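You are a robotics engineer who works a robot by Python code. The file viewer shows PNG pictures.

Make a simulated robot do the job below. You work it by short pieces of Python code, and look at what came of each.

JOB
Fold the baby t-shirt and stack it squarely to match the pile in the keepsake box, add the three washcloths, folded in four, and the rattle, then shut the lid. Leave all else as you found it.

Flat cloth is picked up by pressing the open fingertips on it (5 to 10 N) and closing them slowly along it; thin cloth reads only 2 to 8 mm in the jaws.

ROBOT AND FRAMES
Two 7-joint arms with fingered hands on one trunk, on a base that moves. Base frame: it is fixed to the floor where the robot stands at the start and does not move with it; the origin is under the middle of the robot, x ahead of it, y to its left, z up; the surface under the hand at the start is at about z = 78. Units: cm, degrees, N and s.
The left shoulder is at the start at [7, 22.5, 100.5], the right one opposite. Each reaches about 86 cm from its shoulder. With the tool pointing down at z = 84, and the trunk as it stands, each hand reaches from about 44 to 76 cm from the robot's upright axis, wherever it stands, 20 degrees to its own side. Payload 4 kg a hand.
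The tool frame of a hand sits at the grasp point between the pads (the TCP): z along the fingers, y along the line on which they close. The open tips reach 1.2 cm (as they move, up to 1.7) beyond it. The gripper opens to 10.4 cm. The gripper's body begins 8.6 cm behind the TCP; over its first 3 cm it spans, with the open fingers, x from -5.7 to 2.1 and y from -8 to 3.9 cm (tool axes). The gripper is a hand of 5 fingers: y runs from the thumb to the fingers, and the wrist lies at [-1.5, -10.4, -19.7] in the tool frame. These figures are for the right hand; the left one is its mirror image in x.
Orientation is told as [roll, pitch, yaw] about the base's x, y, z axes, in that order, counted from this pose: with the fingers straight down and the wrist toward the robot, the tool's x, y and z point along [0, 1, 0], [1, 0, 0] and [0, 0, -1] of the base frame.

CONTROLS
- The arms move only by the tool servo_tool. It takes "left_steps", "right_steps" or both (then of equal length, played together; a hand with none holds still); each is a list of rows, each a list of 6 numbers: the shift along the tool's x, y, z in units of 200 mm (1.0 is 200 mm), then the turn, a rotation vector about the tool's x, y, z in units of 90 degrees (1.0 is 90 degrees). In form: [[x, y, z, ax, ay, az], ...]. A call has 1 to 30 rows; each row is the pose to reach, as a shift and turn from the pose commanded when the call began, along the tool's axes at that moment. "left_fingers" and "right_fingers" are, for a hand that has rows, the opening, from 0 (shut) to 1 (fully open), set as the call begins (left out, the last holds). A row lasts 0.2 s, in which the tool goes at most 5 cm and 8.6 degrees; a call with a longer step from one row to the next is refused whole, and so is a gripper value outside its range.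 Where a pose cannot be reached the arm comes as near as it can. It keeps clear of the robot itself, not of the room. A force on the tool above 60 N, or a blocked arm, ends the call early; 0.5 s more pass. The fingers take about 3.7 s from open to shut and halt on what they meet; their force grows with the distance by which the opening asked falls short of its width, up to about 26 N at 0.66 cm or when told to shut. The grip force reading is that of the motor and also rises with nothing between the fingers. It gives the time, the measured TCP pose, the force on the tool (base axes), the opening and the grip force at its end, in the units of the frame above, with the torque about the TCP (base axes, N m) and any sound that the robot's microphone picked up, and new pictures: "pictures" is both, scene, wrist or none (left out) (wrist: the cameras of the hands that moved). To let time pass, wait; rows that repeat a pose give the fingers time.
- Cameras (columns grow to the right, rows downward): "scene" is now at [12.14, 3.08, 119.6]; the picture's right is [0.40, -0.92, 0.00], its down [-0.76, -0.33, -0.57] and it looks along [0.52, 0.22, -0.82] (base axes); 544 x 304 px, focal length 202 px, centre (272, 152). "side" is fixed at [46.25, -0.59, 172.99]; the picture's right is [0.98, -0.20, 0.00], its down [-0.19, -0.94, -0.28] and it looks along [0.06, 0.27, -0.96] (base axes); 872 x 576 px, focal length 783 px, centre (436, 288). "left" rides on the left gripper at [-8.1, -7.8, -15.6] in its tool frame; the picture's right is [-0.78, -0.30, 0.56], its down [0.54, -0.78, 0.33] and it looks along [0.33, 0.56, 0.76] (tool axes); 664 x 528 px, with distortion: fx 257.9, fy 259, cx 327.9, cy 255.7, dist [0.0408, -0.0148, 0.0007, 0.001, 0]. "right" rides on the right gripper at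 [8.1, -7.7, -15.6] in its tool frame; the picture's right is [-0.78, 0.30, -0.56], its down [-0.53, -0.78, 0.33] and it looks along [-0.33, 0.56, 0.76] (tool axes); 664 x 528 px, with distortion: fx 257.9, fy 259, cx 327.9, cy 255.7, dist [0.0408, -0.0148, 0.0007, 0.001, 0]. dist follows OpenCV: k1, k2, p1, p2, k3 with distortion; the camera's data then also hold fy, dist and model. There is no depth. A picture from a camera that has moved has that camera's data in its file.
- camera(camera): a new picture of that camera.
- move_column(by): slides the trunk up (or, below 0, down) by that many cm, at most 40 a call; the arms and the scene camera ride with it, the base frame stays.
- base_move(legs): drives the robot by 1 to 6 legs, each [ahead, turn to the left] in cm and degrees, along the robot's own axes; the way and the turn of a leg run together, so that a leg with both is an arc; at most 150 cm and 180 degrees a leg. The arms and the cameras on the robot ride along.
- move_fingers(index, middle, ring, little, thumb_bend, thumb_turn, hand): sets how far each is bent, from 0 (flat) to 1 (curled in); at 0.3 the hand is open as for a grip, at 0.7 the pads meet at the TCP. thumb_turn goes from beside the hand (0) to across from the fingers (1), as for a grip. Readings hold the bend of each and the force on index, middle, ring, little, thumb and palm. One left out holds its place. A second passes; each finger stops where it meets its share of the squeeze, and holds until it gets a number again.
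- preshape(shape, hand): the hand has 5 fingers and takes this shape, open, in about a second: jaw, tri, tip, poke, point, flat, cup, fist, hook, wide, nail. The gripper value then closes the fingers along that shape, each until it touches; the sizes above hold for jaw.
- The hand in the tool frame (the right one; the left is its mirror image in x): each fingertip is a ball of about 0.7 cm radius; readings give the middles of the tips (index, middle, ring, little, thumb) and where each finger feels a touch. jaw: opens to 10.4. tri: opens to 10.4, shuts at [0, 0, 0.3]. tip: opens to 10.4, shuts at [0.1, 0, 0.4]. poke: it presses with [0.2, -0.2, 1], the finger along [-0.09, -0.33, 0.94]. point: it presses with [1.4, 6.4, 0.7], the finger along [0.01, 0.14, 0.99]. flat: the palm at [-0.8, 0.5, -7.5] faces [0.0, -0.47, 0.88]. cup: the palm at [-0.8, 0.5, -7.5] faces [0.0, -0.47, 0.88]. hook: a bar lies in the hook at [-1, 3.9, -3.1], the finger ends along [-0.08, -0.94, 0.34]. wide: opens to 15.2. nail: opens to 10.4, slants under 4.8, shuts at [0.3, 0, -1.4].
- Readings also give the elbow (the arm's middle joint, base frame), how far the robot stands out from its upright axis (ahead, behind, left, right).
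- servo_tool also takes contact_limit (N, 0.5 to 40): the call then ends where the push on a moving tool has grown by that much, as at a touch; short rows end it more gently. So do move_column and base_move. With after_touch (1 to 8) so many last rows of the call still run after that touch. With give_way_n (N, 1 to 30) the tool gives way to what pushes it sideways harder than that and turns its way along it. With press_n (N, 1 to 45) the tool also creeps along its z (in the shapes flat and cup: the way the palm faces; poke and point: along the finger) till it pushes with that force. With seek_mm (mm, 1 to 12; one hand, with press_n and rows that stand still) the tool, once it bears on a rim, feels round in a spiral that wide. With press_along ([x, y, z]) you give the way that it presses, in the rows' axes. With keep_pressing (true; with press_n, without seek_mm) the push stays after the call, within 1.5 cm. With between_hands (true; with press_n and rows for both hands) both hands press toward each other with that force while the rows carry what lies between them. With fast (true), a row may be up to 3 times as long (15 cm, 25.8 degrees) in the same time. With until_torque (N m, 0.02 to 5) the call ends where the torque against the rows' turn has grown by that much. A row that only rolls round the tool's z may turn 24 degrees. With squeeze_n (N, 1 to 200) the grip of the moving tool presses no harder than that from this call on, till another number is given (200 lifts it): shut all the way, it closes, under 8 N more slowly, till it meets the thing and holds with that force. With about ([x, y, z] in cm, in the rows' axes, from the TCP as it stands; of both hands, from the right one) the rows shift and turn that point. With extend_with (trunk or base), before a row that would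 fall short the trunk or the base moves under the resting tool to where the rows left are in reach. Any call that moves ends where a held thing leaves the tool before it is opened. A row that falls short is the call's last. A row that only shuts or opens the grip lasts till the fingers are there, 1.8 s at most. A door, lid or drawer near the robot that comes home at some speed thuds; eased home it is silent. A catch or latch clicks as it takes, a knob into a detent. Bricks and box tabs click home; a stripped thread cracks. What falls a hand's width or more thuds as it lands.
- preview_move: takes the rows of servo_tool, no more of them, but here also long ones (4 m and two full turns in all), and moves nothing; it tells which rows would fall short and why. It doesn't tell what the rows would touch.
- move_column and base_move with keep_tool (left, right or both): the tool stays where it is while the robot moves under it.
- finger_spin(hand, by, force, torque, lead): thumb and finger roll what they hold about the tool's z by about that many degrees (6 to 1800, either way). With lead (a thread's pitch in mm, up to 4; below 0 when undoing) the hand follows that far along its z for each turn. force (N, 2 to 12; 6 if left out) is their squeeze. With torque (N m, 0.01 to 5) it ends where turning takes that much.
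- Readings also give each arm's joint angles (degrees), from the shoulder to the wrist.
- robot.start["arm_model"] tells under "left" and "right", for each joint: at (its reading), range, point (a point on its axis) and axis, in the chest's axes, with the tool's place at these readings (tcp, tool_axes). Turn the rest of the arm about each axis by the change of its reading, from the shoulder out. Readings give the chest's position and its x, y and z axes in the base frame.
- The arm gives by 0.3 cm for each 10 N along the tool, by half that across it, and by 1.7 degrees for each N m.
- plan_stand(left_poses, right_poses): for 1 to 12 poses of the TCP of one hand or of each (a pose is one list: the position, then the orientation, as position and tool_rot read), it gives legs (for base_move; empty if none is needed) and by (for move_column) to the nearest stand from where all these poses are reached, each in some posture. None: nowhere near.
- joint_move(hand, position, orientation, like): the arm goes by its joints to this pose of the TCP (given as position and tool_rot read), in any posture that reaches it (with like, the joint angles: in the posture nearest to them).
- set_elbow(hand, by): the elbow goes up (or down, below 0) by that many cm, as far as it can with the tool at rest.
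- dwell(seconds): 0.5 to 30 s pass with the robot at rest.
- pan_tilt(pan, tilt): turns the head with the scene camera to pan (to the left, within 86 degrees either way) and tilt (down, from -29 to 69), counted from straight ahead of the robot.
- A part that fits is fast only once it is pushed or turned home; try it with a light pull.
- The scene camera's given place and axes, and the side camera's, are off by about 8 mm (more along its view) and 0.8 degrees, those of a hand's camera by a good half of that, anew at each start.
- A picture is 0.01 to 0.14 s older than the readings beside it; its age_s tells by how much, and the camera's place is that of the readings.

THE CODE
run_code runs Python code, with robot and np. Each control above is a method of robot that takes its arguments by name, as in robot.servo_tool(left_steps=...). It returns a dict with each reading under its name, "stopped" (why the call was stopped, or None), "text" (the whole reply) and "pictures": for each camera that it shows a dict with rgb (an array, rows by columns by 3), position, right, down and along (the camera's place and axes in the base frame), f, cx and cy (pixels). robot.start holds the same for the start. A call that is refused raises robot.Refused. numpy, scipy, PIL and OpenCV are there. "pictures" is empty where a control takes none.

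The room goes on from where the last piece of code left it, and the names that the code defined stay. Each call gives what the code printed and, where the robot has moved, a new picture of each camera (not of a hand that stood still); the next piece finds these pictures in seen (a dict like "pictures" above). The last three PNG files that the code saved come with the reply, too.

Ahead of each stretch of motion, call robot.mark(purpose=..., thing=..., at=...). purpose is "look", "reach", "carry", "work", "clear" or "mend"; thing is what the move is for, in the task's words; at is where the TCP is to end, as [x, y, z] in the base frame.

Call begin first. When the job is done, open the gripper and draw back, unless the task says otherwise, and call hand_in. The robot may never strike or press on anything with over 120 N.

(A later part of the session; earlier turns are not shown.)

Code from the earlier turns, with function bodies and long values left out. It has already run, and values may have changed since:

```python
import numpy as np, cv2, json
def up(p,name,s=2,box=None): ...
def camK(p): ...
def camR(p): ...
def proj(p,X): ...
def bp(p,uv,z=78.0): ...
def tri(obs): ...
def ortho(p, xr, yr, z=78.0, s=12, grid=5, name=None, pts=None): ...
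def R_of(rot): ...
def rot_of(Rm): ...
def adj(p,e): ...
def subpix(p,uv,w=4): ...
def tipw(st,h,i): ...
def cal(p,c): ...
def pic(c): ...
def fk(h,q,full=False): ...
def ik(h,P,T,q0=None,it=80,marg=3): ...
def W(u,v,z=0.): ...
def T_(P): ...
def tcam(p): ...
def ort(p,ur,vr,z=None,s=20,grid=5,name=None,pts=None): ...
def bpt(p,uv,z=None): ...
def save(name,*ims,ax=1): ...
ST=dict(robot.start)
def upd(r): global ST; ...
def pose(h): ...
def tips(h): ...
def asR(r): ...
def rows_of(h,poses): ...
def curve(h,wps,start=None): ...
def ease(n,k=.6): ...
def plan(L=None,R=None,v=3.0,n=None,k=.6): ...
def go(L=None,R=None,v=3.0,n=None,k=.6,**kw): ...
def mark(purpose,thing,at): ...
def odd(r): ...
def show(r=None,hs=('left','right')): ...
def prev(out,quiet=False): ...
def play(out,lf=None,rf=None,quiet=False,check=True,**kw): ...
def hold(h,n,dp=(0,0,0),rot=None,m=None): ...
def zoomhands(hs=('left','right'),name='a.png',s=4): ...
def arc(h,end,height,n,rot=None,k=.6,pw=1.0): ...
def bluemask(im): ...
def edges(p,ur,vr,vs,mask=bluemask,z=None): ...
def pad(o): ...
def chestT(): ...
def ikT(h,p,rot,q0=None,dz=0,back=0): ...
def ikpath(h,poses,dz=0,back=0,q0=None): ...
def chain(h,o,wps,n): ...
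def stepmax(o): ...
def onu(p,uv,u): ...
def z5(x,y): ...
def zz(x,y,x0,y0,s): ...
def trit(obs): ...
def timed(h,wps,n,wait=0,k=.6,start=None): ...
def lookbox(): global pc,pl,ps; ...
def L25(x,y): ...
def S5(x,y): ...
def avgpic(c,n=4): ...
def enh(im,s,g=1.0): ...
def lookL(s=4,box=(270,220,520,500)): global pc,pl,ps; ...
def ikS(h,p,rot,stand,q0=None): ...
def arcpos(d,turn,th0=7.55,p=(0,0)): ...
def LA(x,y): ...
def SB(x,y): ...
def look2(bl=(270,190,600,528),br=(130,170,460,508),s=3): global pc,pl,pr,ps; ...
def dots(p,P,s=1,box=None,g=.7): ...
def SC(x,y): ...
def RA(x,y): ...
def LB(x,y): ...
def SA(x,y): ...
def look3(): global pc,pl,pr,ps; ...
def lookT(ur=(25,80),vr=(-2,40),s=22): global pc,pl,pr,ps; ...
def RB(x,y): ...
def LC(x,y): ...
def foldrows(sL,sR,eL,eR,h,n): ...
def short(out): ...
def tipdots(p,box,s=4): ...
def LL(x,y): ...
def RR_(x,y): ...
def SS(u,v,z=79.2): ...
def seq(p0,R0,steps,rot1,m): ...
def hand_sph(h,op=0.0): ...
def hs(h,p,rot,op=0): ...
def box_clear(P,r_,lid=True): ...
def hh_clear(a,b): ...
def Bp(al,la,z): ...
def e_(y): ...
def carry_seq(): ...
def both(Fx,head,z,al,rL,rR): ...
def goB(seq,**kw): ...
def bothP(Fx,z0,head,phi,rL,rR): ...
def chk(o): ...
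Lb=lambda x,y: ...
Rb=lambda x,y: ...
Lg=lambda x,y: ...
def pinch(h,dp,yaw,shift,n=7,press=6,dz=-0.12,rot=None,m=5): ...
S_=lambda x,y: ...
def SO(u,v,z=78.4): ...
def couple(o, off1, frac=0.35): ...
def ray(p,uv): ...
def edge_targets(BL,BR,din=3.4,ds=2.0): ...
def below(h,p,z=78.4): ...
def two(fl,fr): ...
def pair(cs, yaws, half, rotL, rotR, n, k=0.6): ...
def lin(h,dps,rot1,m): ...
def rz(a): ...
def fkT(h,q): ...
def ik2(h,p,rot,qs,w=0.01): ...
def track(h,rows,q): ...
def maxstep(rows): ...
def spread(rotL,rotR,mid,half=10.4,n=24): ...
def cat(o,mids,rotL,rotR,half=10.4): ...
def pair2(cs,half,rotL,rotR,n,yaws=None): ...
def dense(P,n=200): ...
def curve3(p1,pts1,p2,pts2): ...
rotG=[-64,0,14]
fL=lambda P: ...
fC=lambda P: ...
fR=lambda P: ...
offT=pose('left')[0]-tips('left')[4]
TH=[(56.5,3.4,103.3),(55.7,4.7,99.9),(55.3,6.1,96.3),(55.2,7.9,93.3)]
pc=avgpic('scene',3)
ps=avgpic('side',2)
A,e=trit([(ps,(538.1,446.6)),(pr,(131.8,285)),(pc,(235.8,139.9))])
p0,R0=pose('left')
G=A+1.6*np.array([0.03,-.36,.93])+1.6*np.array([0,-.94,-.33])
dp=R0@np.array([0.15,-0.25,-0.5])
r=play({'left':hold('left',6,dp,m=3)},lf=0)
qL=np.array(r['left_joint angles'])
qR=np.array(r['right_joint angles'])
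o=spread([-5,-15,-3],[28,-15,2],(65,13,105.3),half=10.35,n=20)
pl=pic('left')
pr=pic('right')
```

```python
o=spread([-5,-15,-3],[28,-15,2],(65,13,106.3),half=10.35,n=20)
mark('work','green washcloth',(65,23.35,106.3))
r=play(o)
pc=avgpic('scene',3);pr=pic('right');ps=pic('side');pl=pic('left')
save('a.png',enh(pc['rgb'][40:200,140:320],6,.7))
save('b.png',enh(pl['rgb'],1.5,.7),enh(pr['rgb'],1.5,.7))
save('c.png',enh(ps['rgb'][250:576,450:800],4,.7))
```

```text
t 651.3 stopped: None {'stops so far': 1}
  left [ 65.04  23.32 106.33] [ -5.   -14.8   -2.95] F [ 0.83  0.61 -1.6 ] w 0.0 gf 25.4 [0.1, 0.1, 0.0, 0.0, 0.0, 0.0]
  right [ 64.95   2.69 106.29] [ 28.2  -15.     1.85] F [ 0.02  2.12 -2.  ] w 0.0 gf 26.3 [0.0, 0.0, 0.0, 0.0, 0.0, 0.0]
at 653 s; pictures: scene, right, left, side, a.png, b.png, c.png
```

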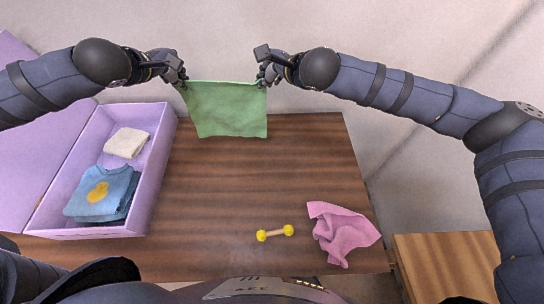

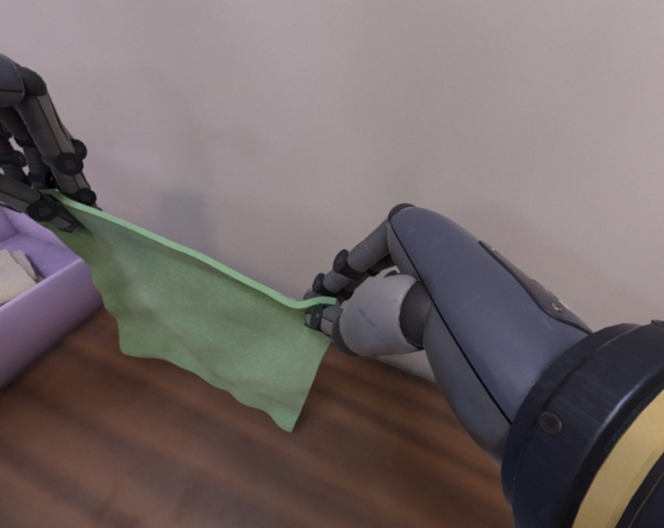

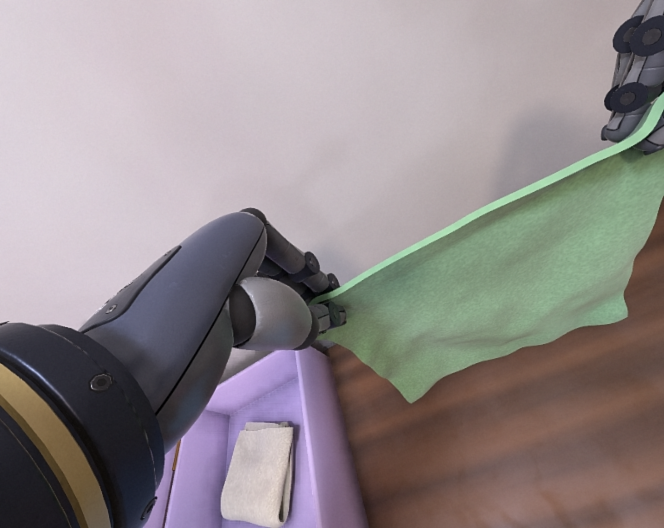

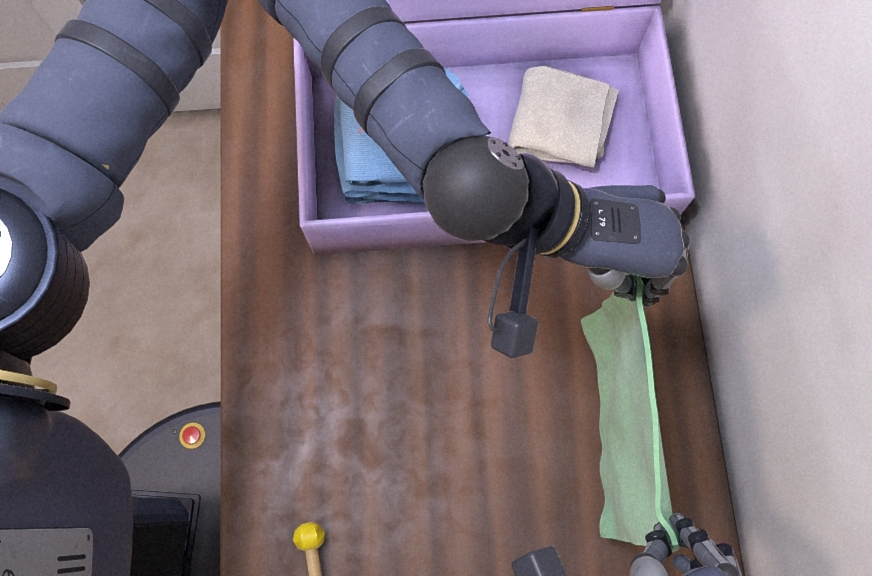

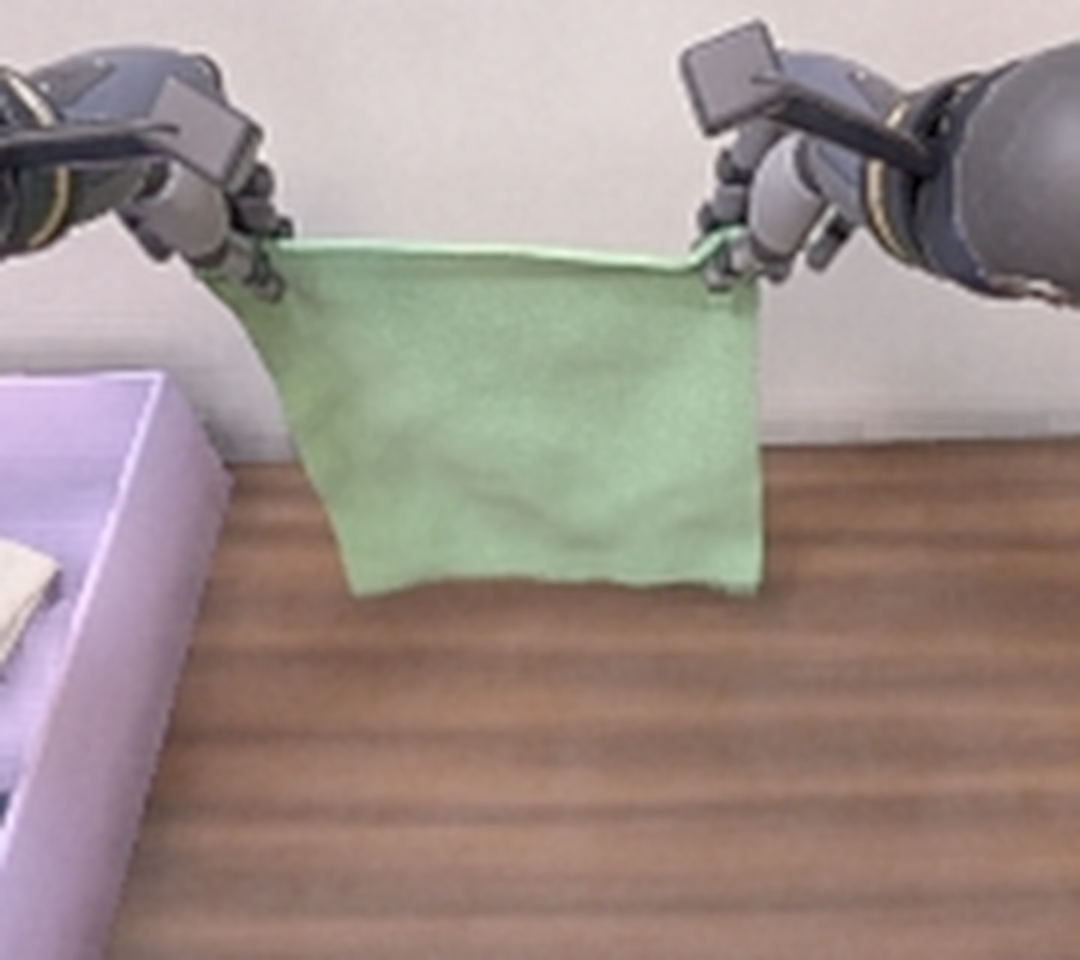

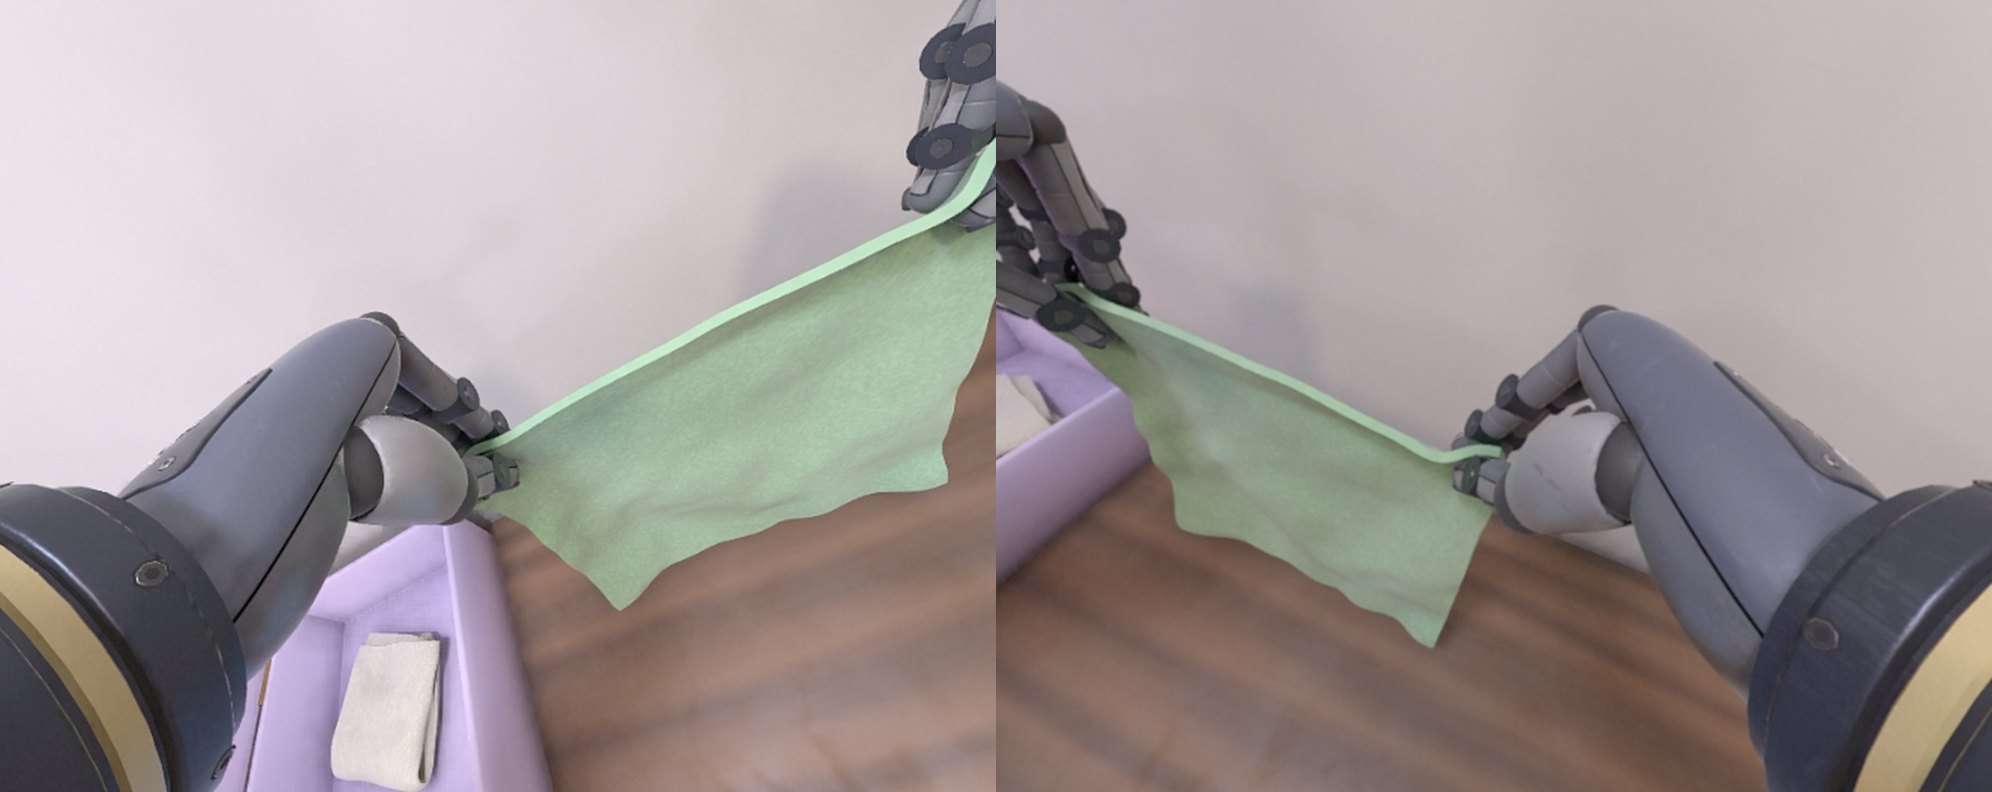

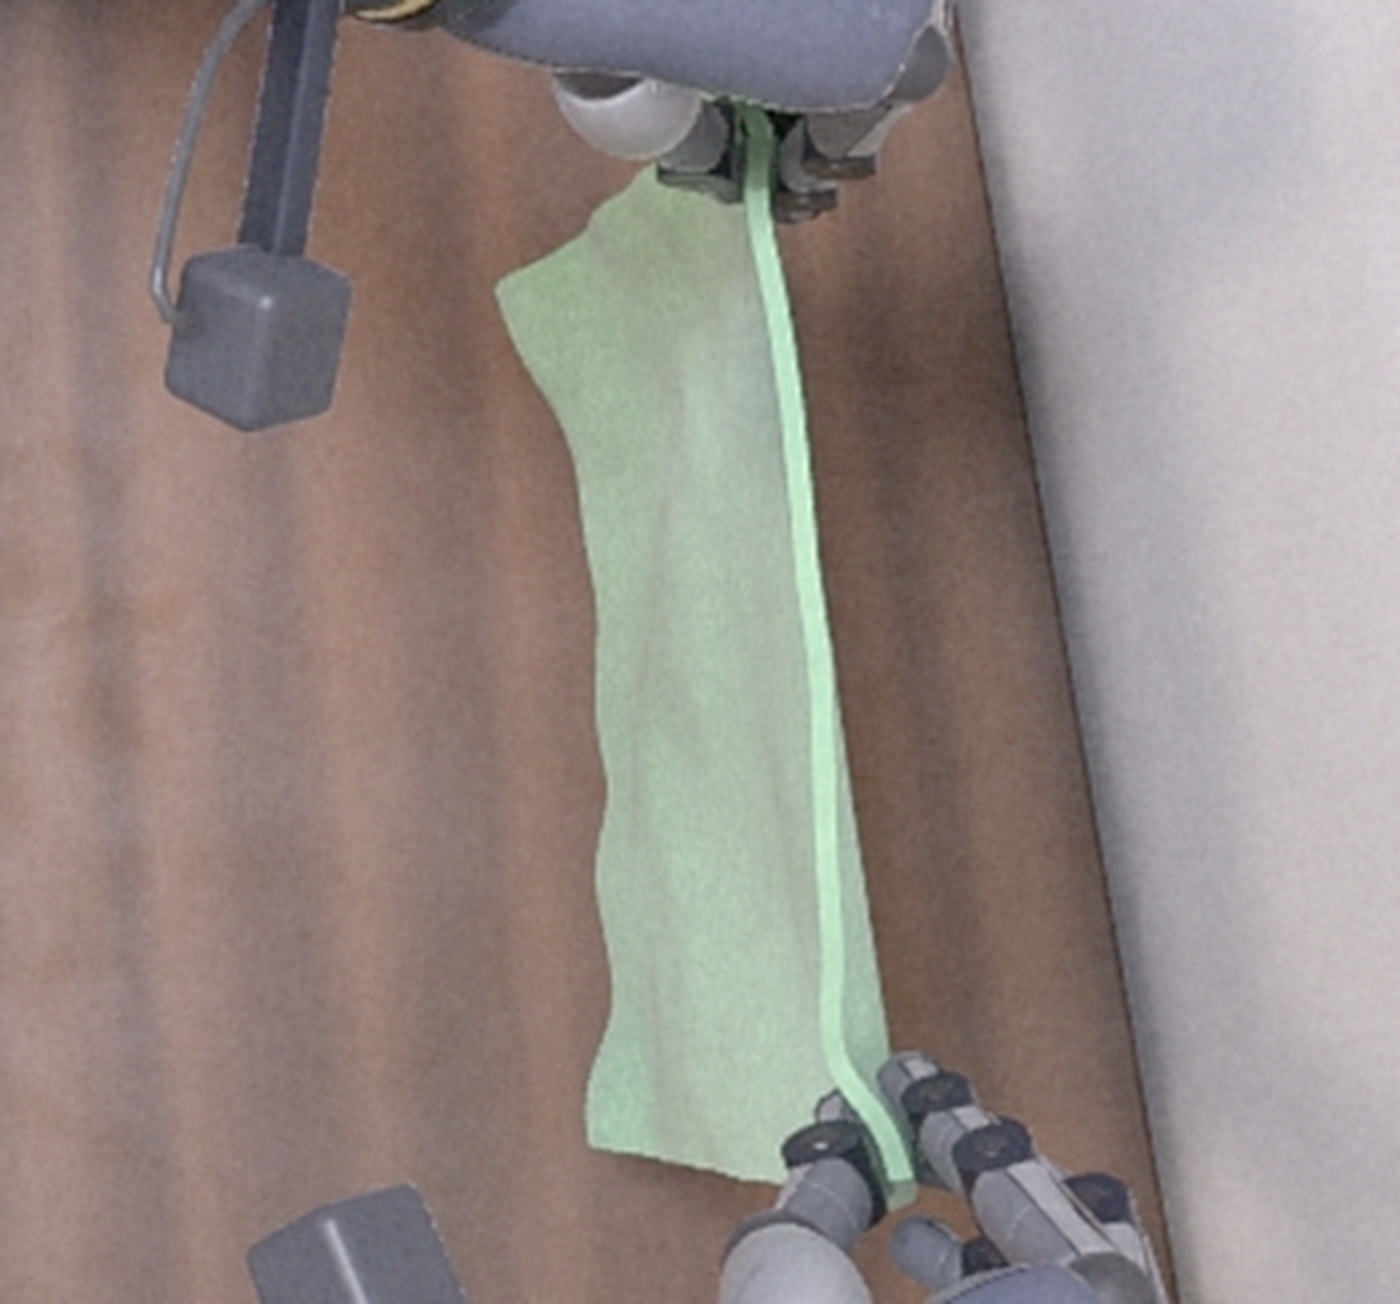

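```python
o=pair([(66.5,13,103.2),(64.5,13,101.2),(59,13,98.7),(53.3,13,94.4),(48,13,89.5)],[0]*5,10.42,[[-5,-15,-3],[-5,-15,-3],[-5,-10,-3],[-5,-5,-3],[-5,0,-3]],[[26,-15,2],[25,-15,0],[25,-10,0],[24,-5,-2],[22,0,-3]],17)
print(maxstep(o['left']),maxstep(o['right']),short(o));chk(o)
mark('work','green washcloth',(48,23.4,89.5))
r=play(o)
lookT((35,75),(-4,32),28)
save('b.png',enh(pl['rgb'],1.5,.7),enh(pr['rgb'],1.5,.7))
save('c.png',enh(pc['rgb'][80:240,140:320],6,.7))
```

```text
(np.float64(1.6711863053038931), np.float64(2.0294983631354366)) (np.float64(1.6713983021017285), np.float64(2.0296929081289563)) OK
hh 8.7 box [np.float64(10.4), np.float64(10.0)]
t 656.7 stopped: None {'stops so far': 1}
  left [48.01 23.41 89.43] [-5.1  -0.3  -2.95] F [ 0.05 -0.4  -0.1 ] w 0.0 gf 25.7 [0.0, 0.1, 0.0, 0.1, 0.0, 0.1]
  right [47.98  2.57 89.46] [21.8  -0.2  -3.25] F [-0.38  2.87 -1.1 ] w 0.0 gf 25.8 [0.1, 0.0, 0.0, 0.0, 0.1, 0.1]
at 657 s; pictures: scene, right, left, side, a.png, b.png, c.png
```

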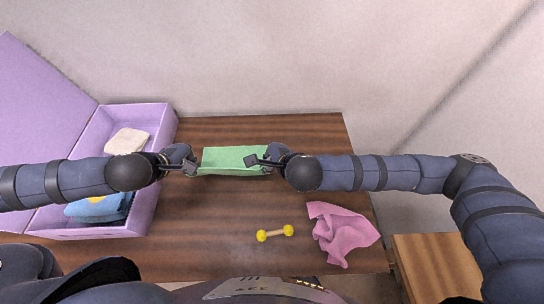

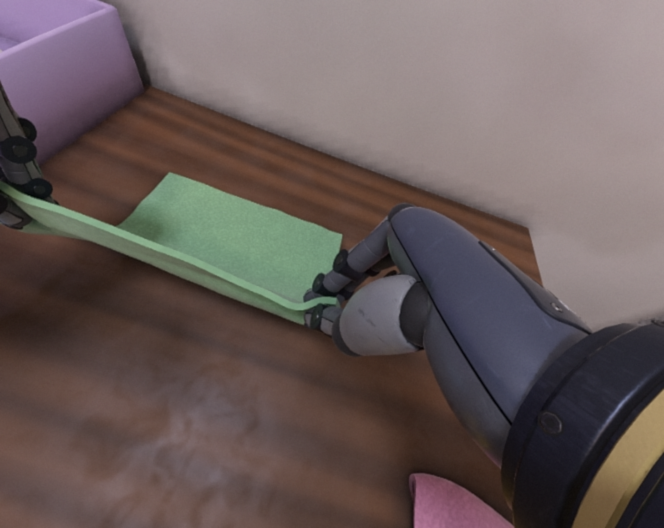

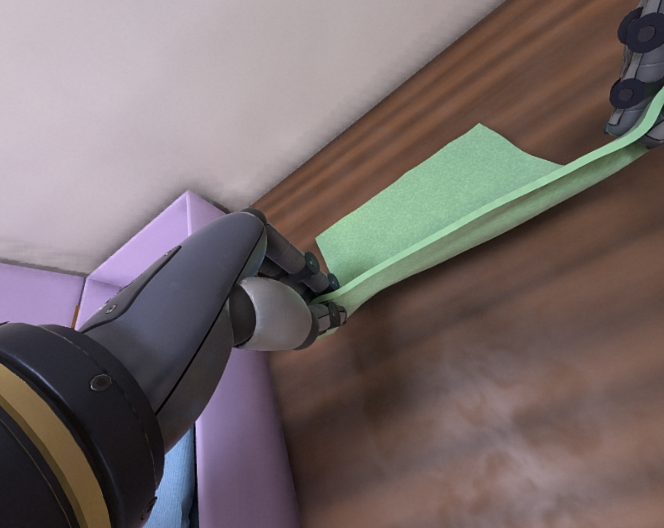

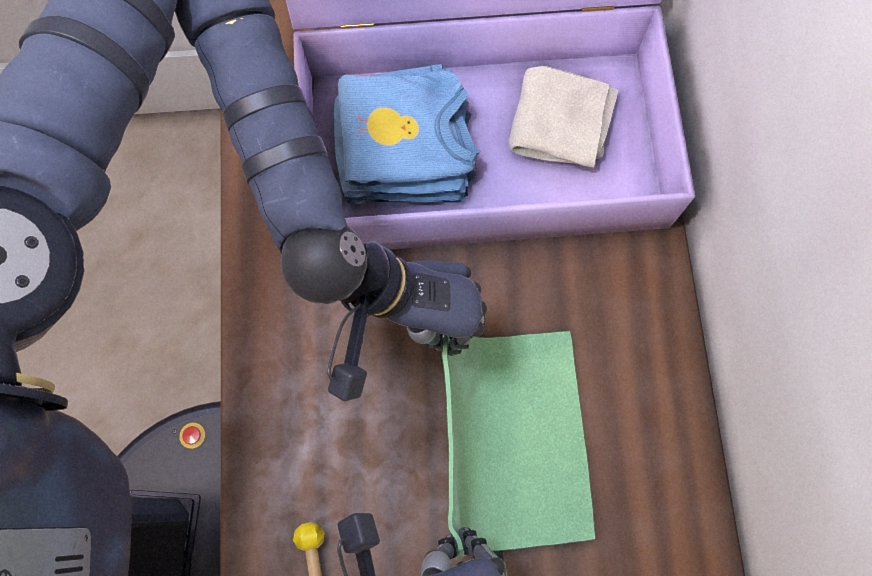

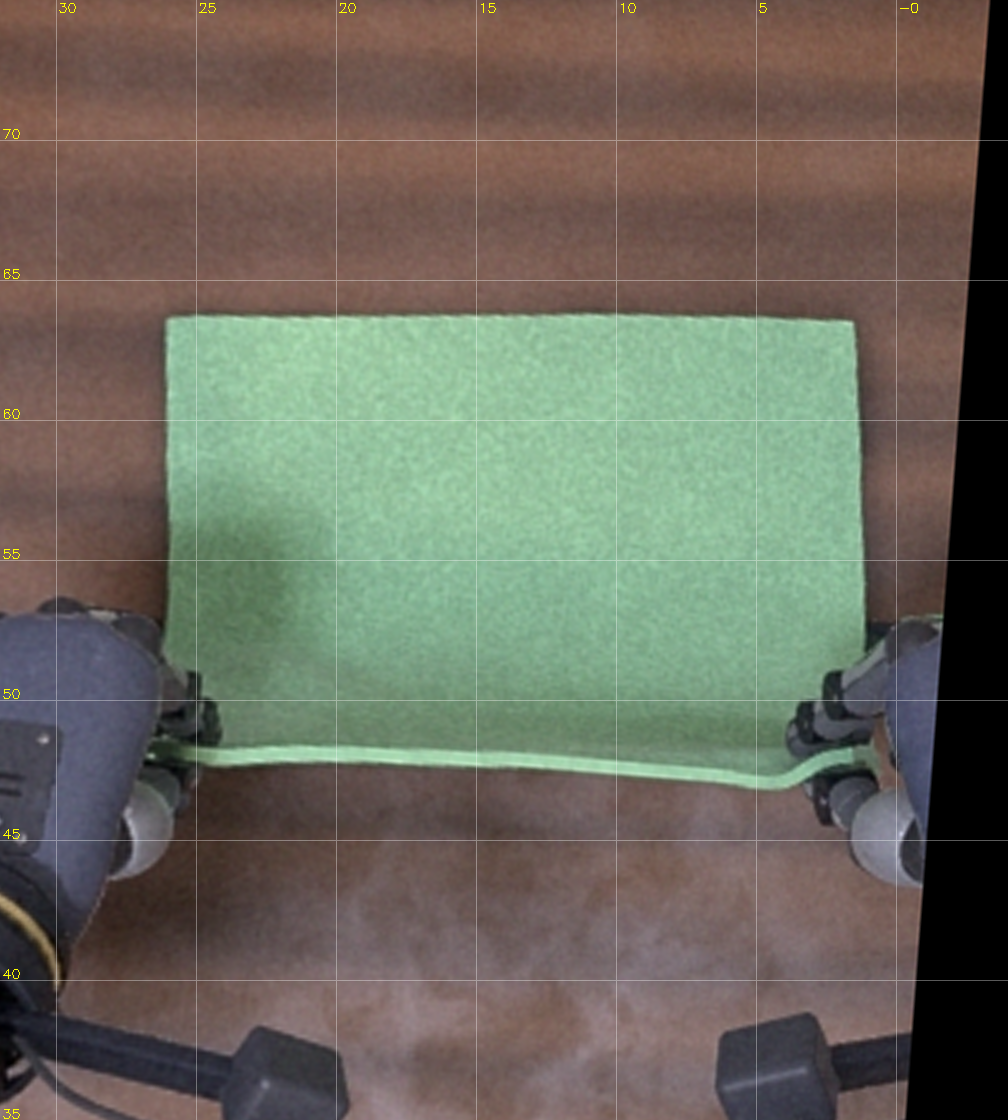

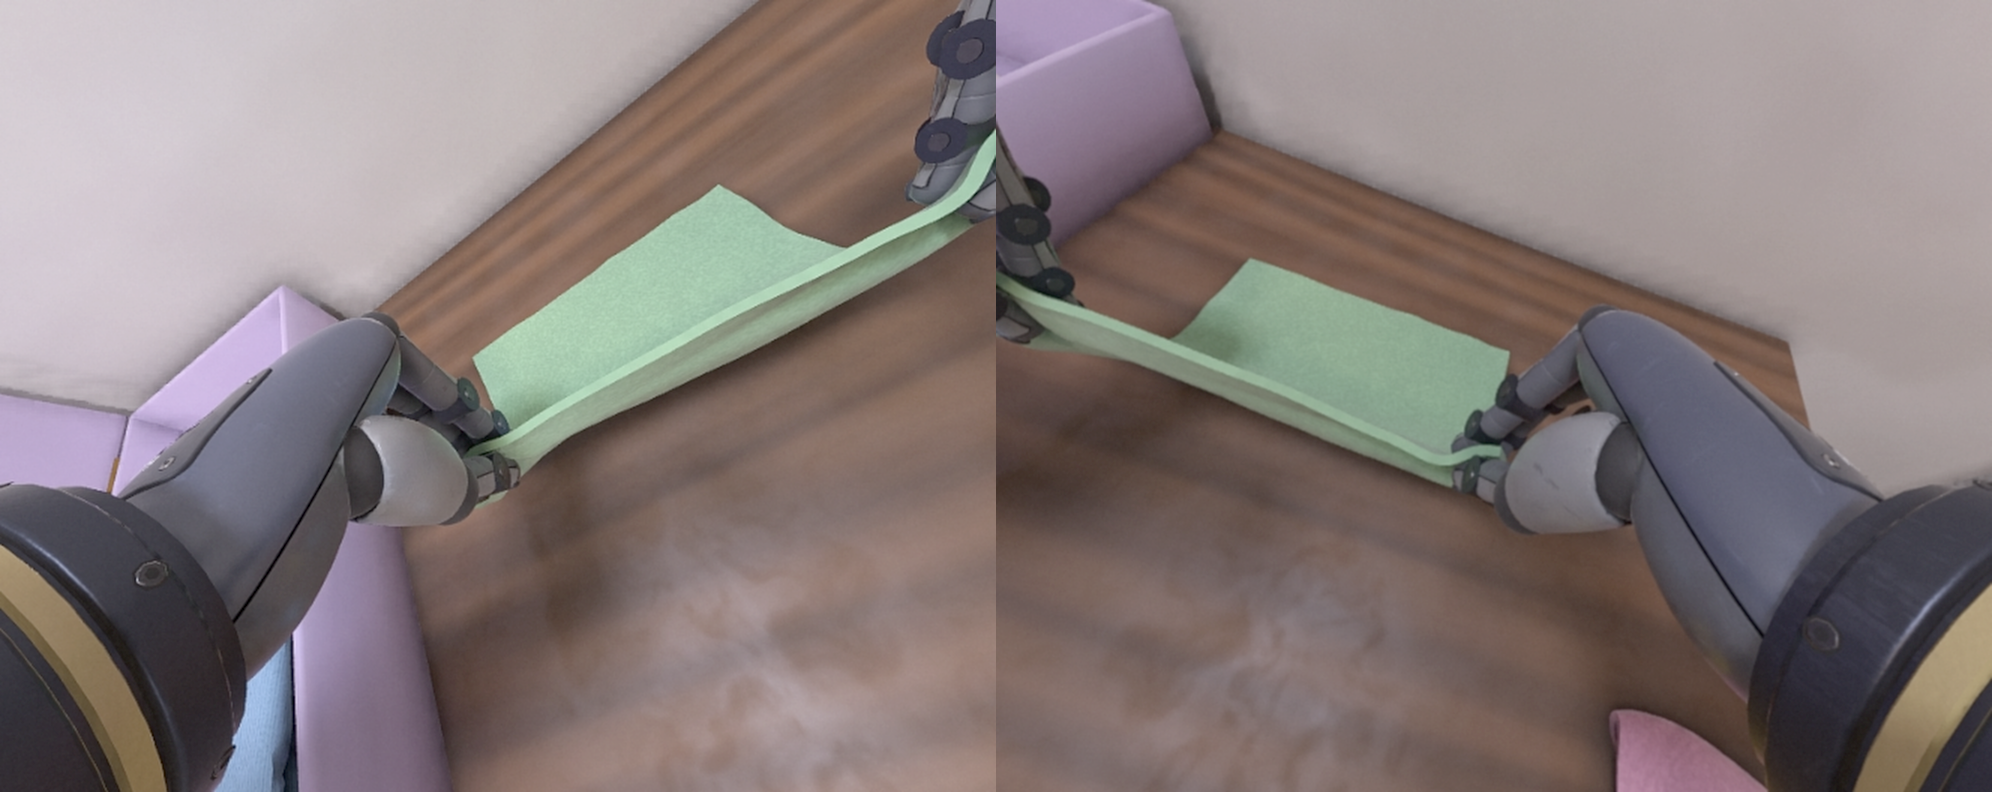

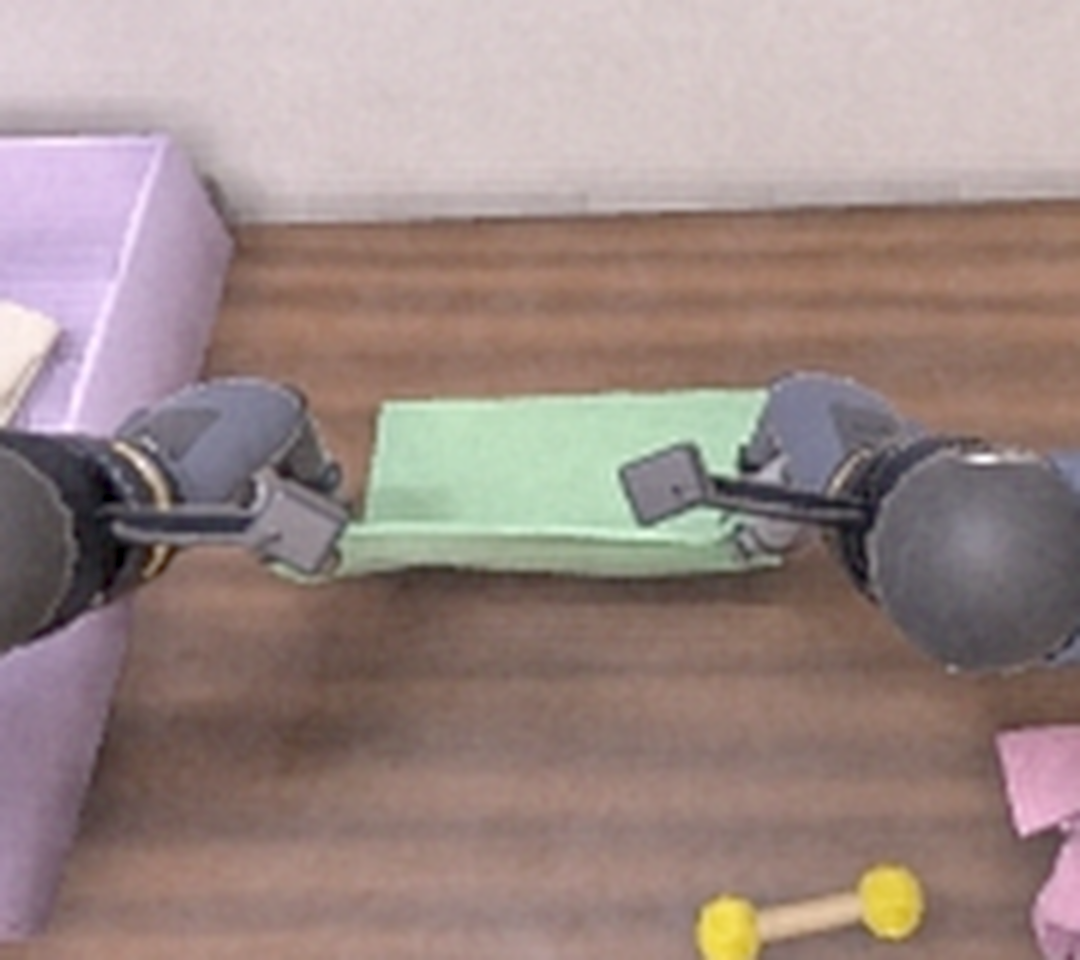

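```python
sE=[(445,345),(449,400),(450,450),(452,500),(454,528),(460,545),(464,553)]
print(np.round(curve3(pl,[(335,293),(400,260),(480,212),(560,170),(625,144)],ps,sE),1))
print(np.round(curve3(pr,[(10,190),(60,210),(150,245),(250,289),(300,306),(335,300)],ps,sE),1))
print(np.round(tips('left'),1),np.round(tips('right'),1))
save('a.png',enh(ps['rgb'][310:576,400:620],5,.7))
```

```text
[[47.8 22.3 90.7]
 [47.8 17.5 89.8]
 [47.5 12.3 90.3]
 [47.4  8.  89.9]
 [47.3  4.3 88.6]]
[[47.8 22.8 91.2]
 [47.8 20.3 90.6]
 [47.7 14.7 90.2]
 [47.4  7.8 89.3]
 [47.3  4.2 89.4]
 [47.9  2.1 91. ]]
[[48.4 22.6 89. ]
 [48.2 24.6 89. ]
 [48.1 26.2 89.2]
 [48.4 27.8 90.4]
 [47.3 23.3 89. ]] [[48.3  3.4 89.3]
 [48.4  2.  88.6]
 [47.8  0.1 88.3]
 [47.9 -1.7 88.9]
 [47.2  2.9 89.1]]
at 657 s; pictures: a.png
```

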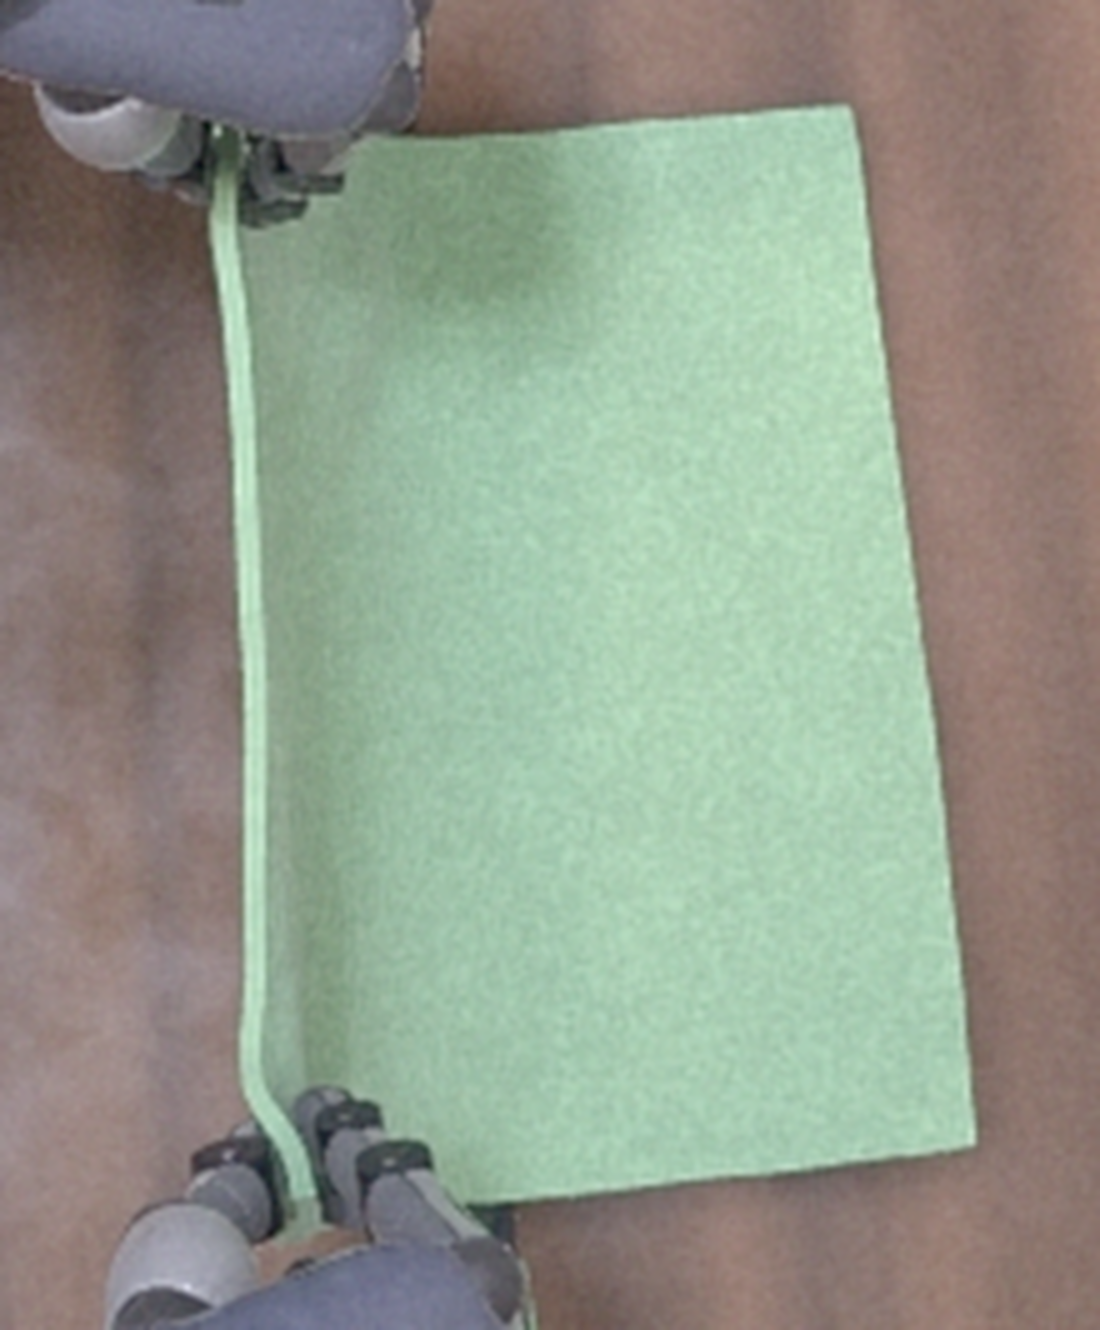

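```python
o=pair([(53.7,13,88.7),(58.7,13,85.6),(61.8,13.0,81.2)],[0.6,1.3,1.9],10.45,[[-5,6,-3],[-5,14,-2],[-4,22,0]],[[22,6,-3],[22,14,-3],[20,22,-4]],12)
print(maxstep(o['left']),maxstep(o['right']),short(o));chk(o)
for h in o: print(np.round(o[h][-1][0]+np.array(ST[h+'_fingertips'])@o[h][-1][1].T,1))
mark('work','green washcloth',(61.5,23.4,81.2))
r=play(o)
lookT((42,72),(-3,31),32)
save('b.png',enh(pl['rgb'],1.5,.7),enh(pr['rgb'],1.5,.7))
save('c.png',enh(pc['rgb'][90:220,160:310],8,.7))
```

```text
(np.float64(2.5129891929243615), np.float64(1.8752641840048496)) (np.float64(2.49022812528447), np.float64(1.9421746116979144)) OK
hh 7.9 box [np.float64(8.6), np.float64(11.1)]
[[61.7 22.7 80.6]
 [61.4 24.6 80.7]
 [61.3 26.2 81.1]
 [62.  27.8 82.1]
 [60.6 23.3 81.1]]
[[62.4  3.4 81. ]
 [62.2  1.9 80.3]
 [61.6  0.  80.2]
 [61.8 -1.7 80.8]
 [61.3  2.9 81.2]]
t 659.5 stopped: None {'stops so far': 1}
  left [61.41 23.43 81.2 ] [-3.8  22.2  -0.15] F [ 0.68  0.19 -1.1 ] w 0.0 gf 26.1 [0.0, 0.1, 0.0, 0.1, 0.0, 0.1]
  right [62.22  2.6  81.26] [20.   21.9  -3.85] F [-0.41  2.37 -1.6 ] w 0.0 gf 25.8 [0.1, 0.0, 0.0, 0.0, 0.0, 0.1]
at 659 s; pictures: scene, right, left, side, a.png, b.png, c.png
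```

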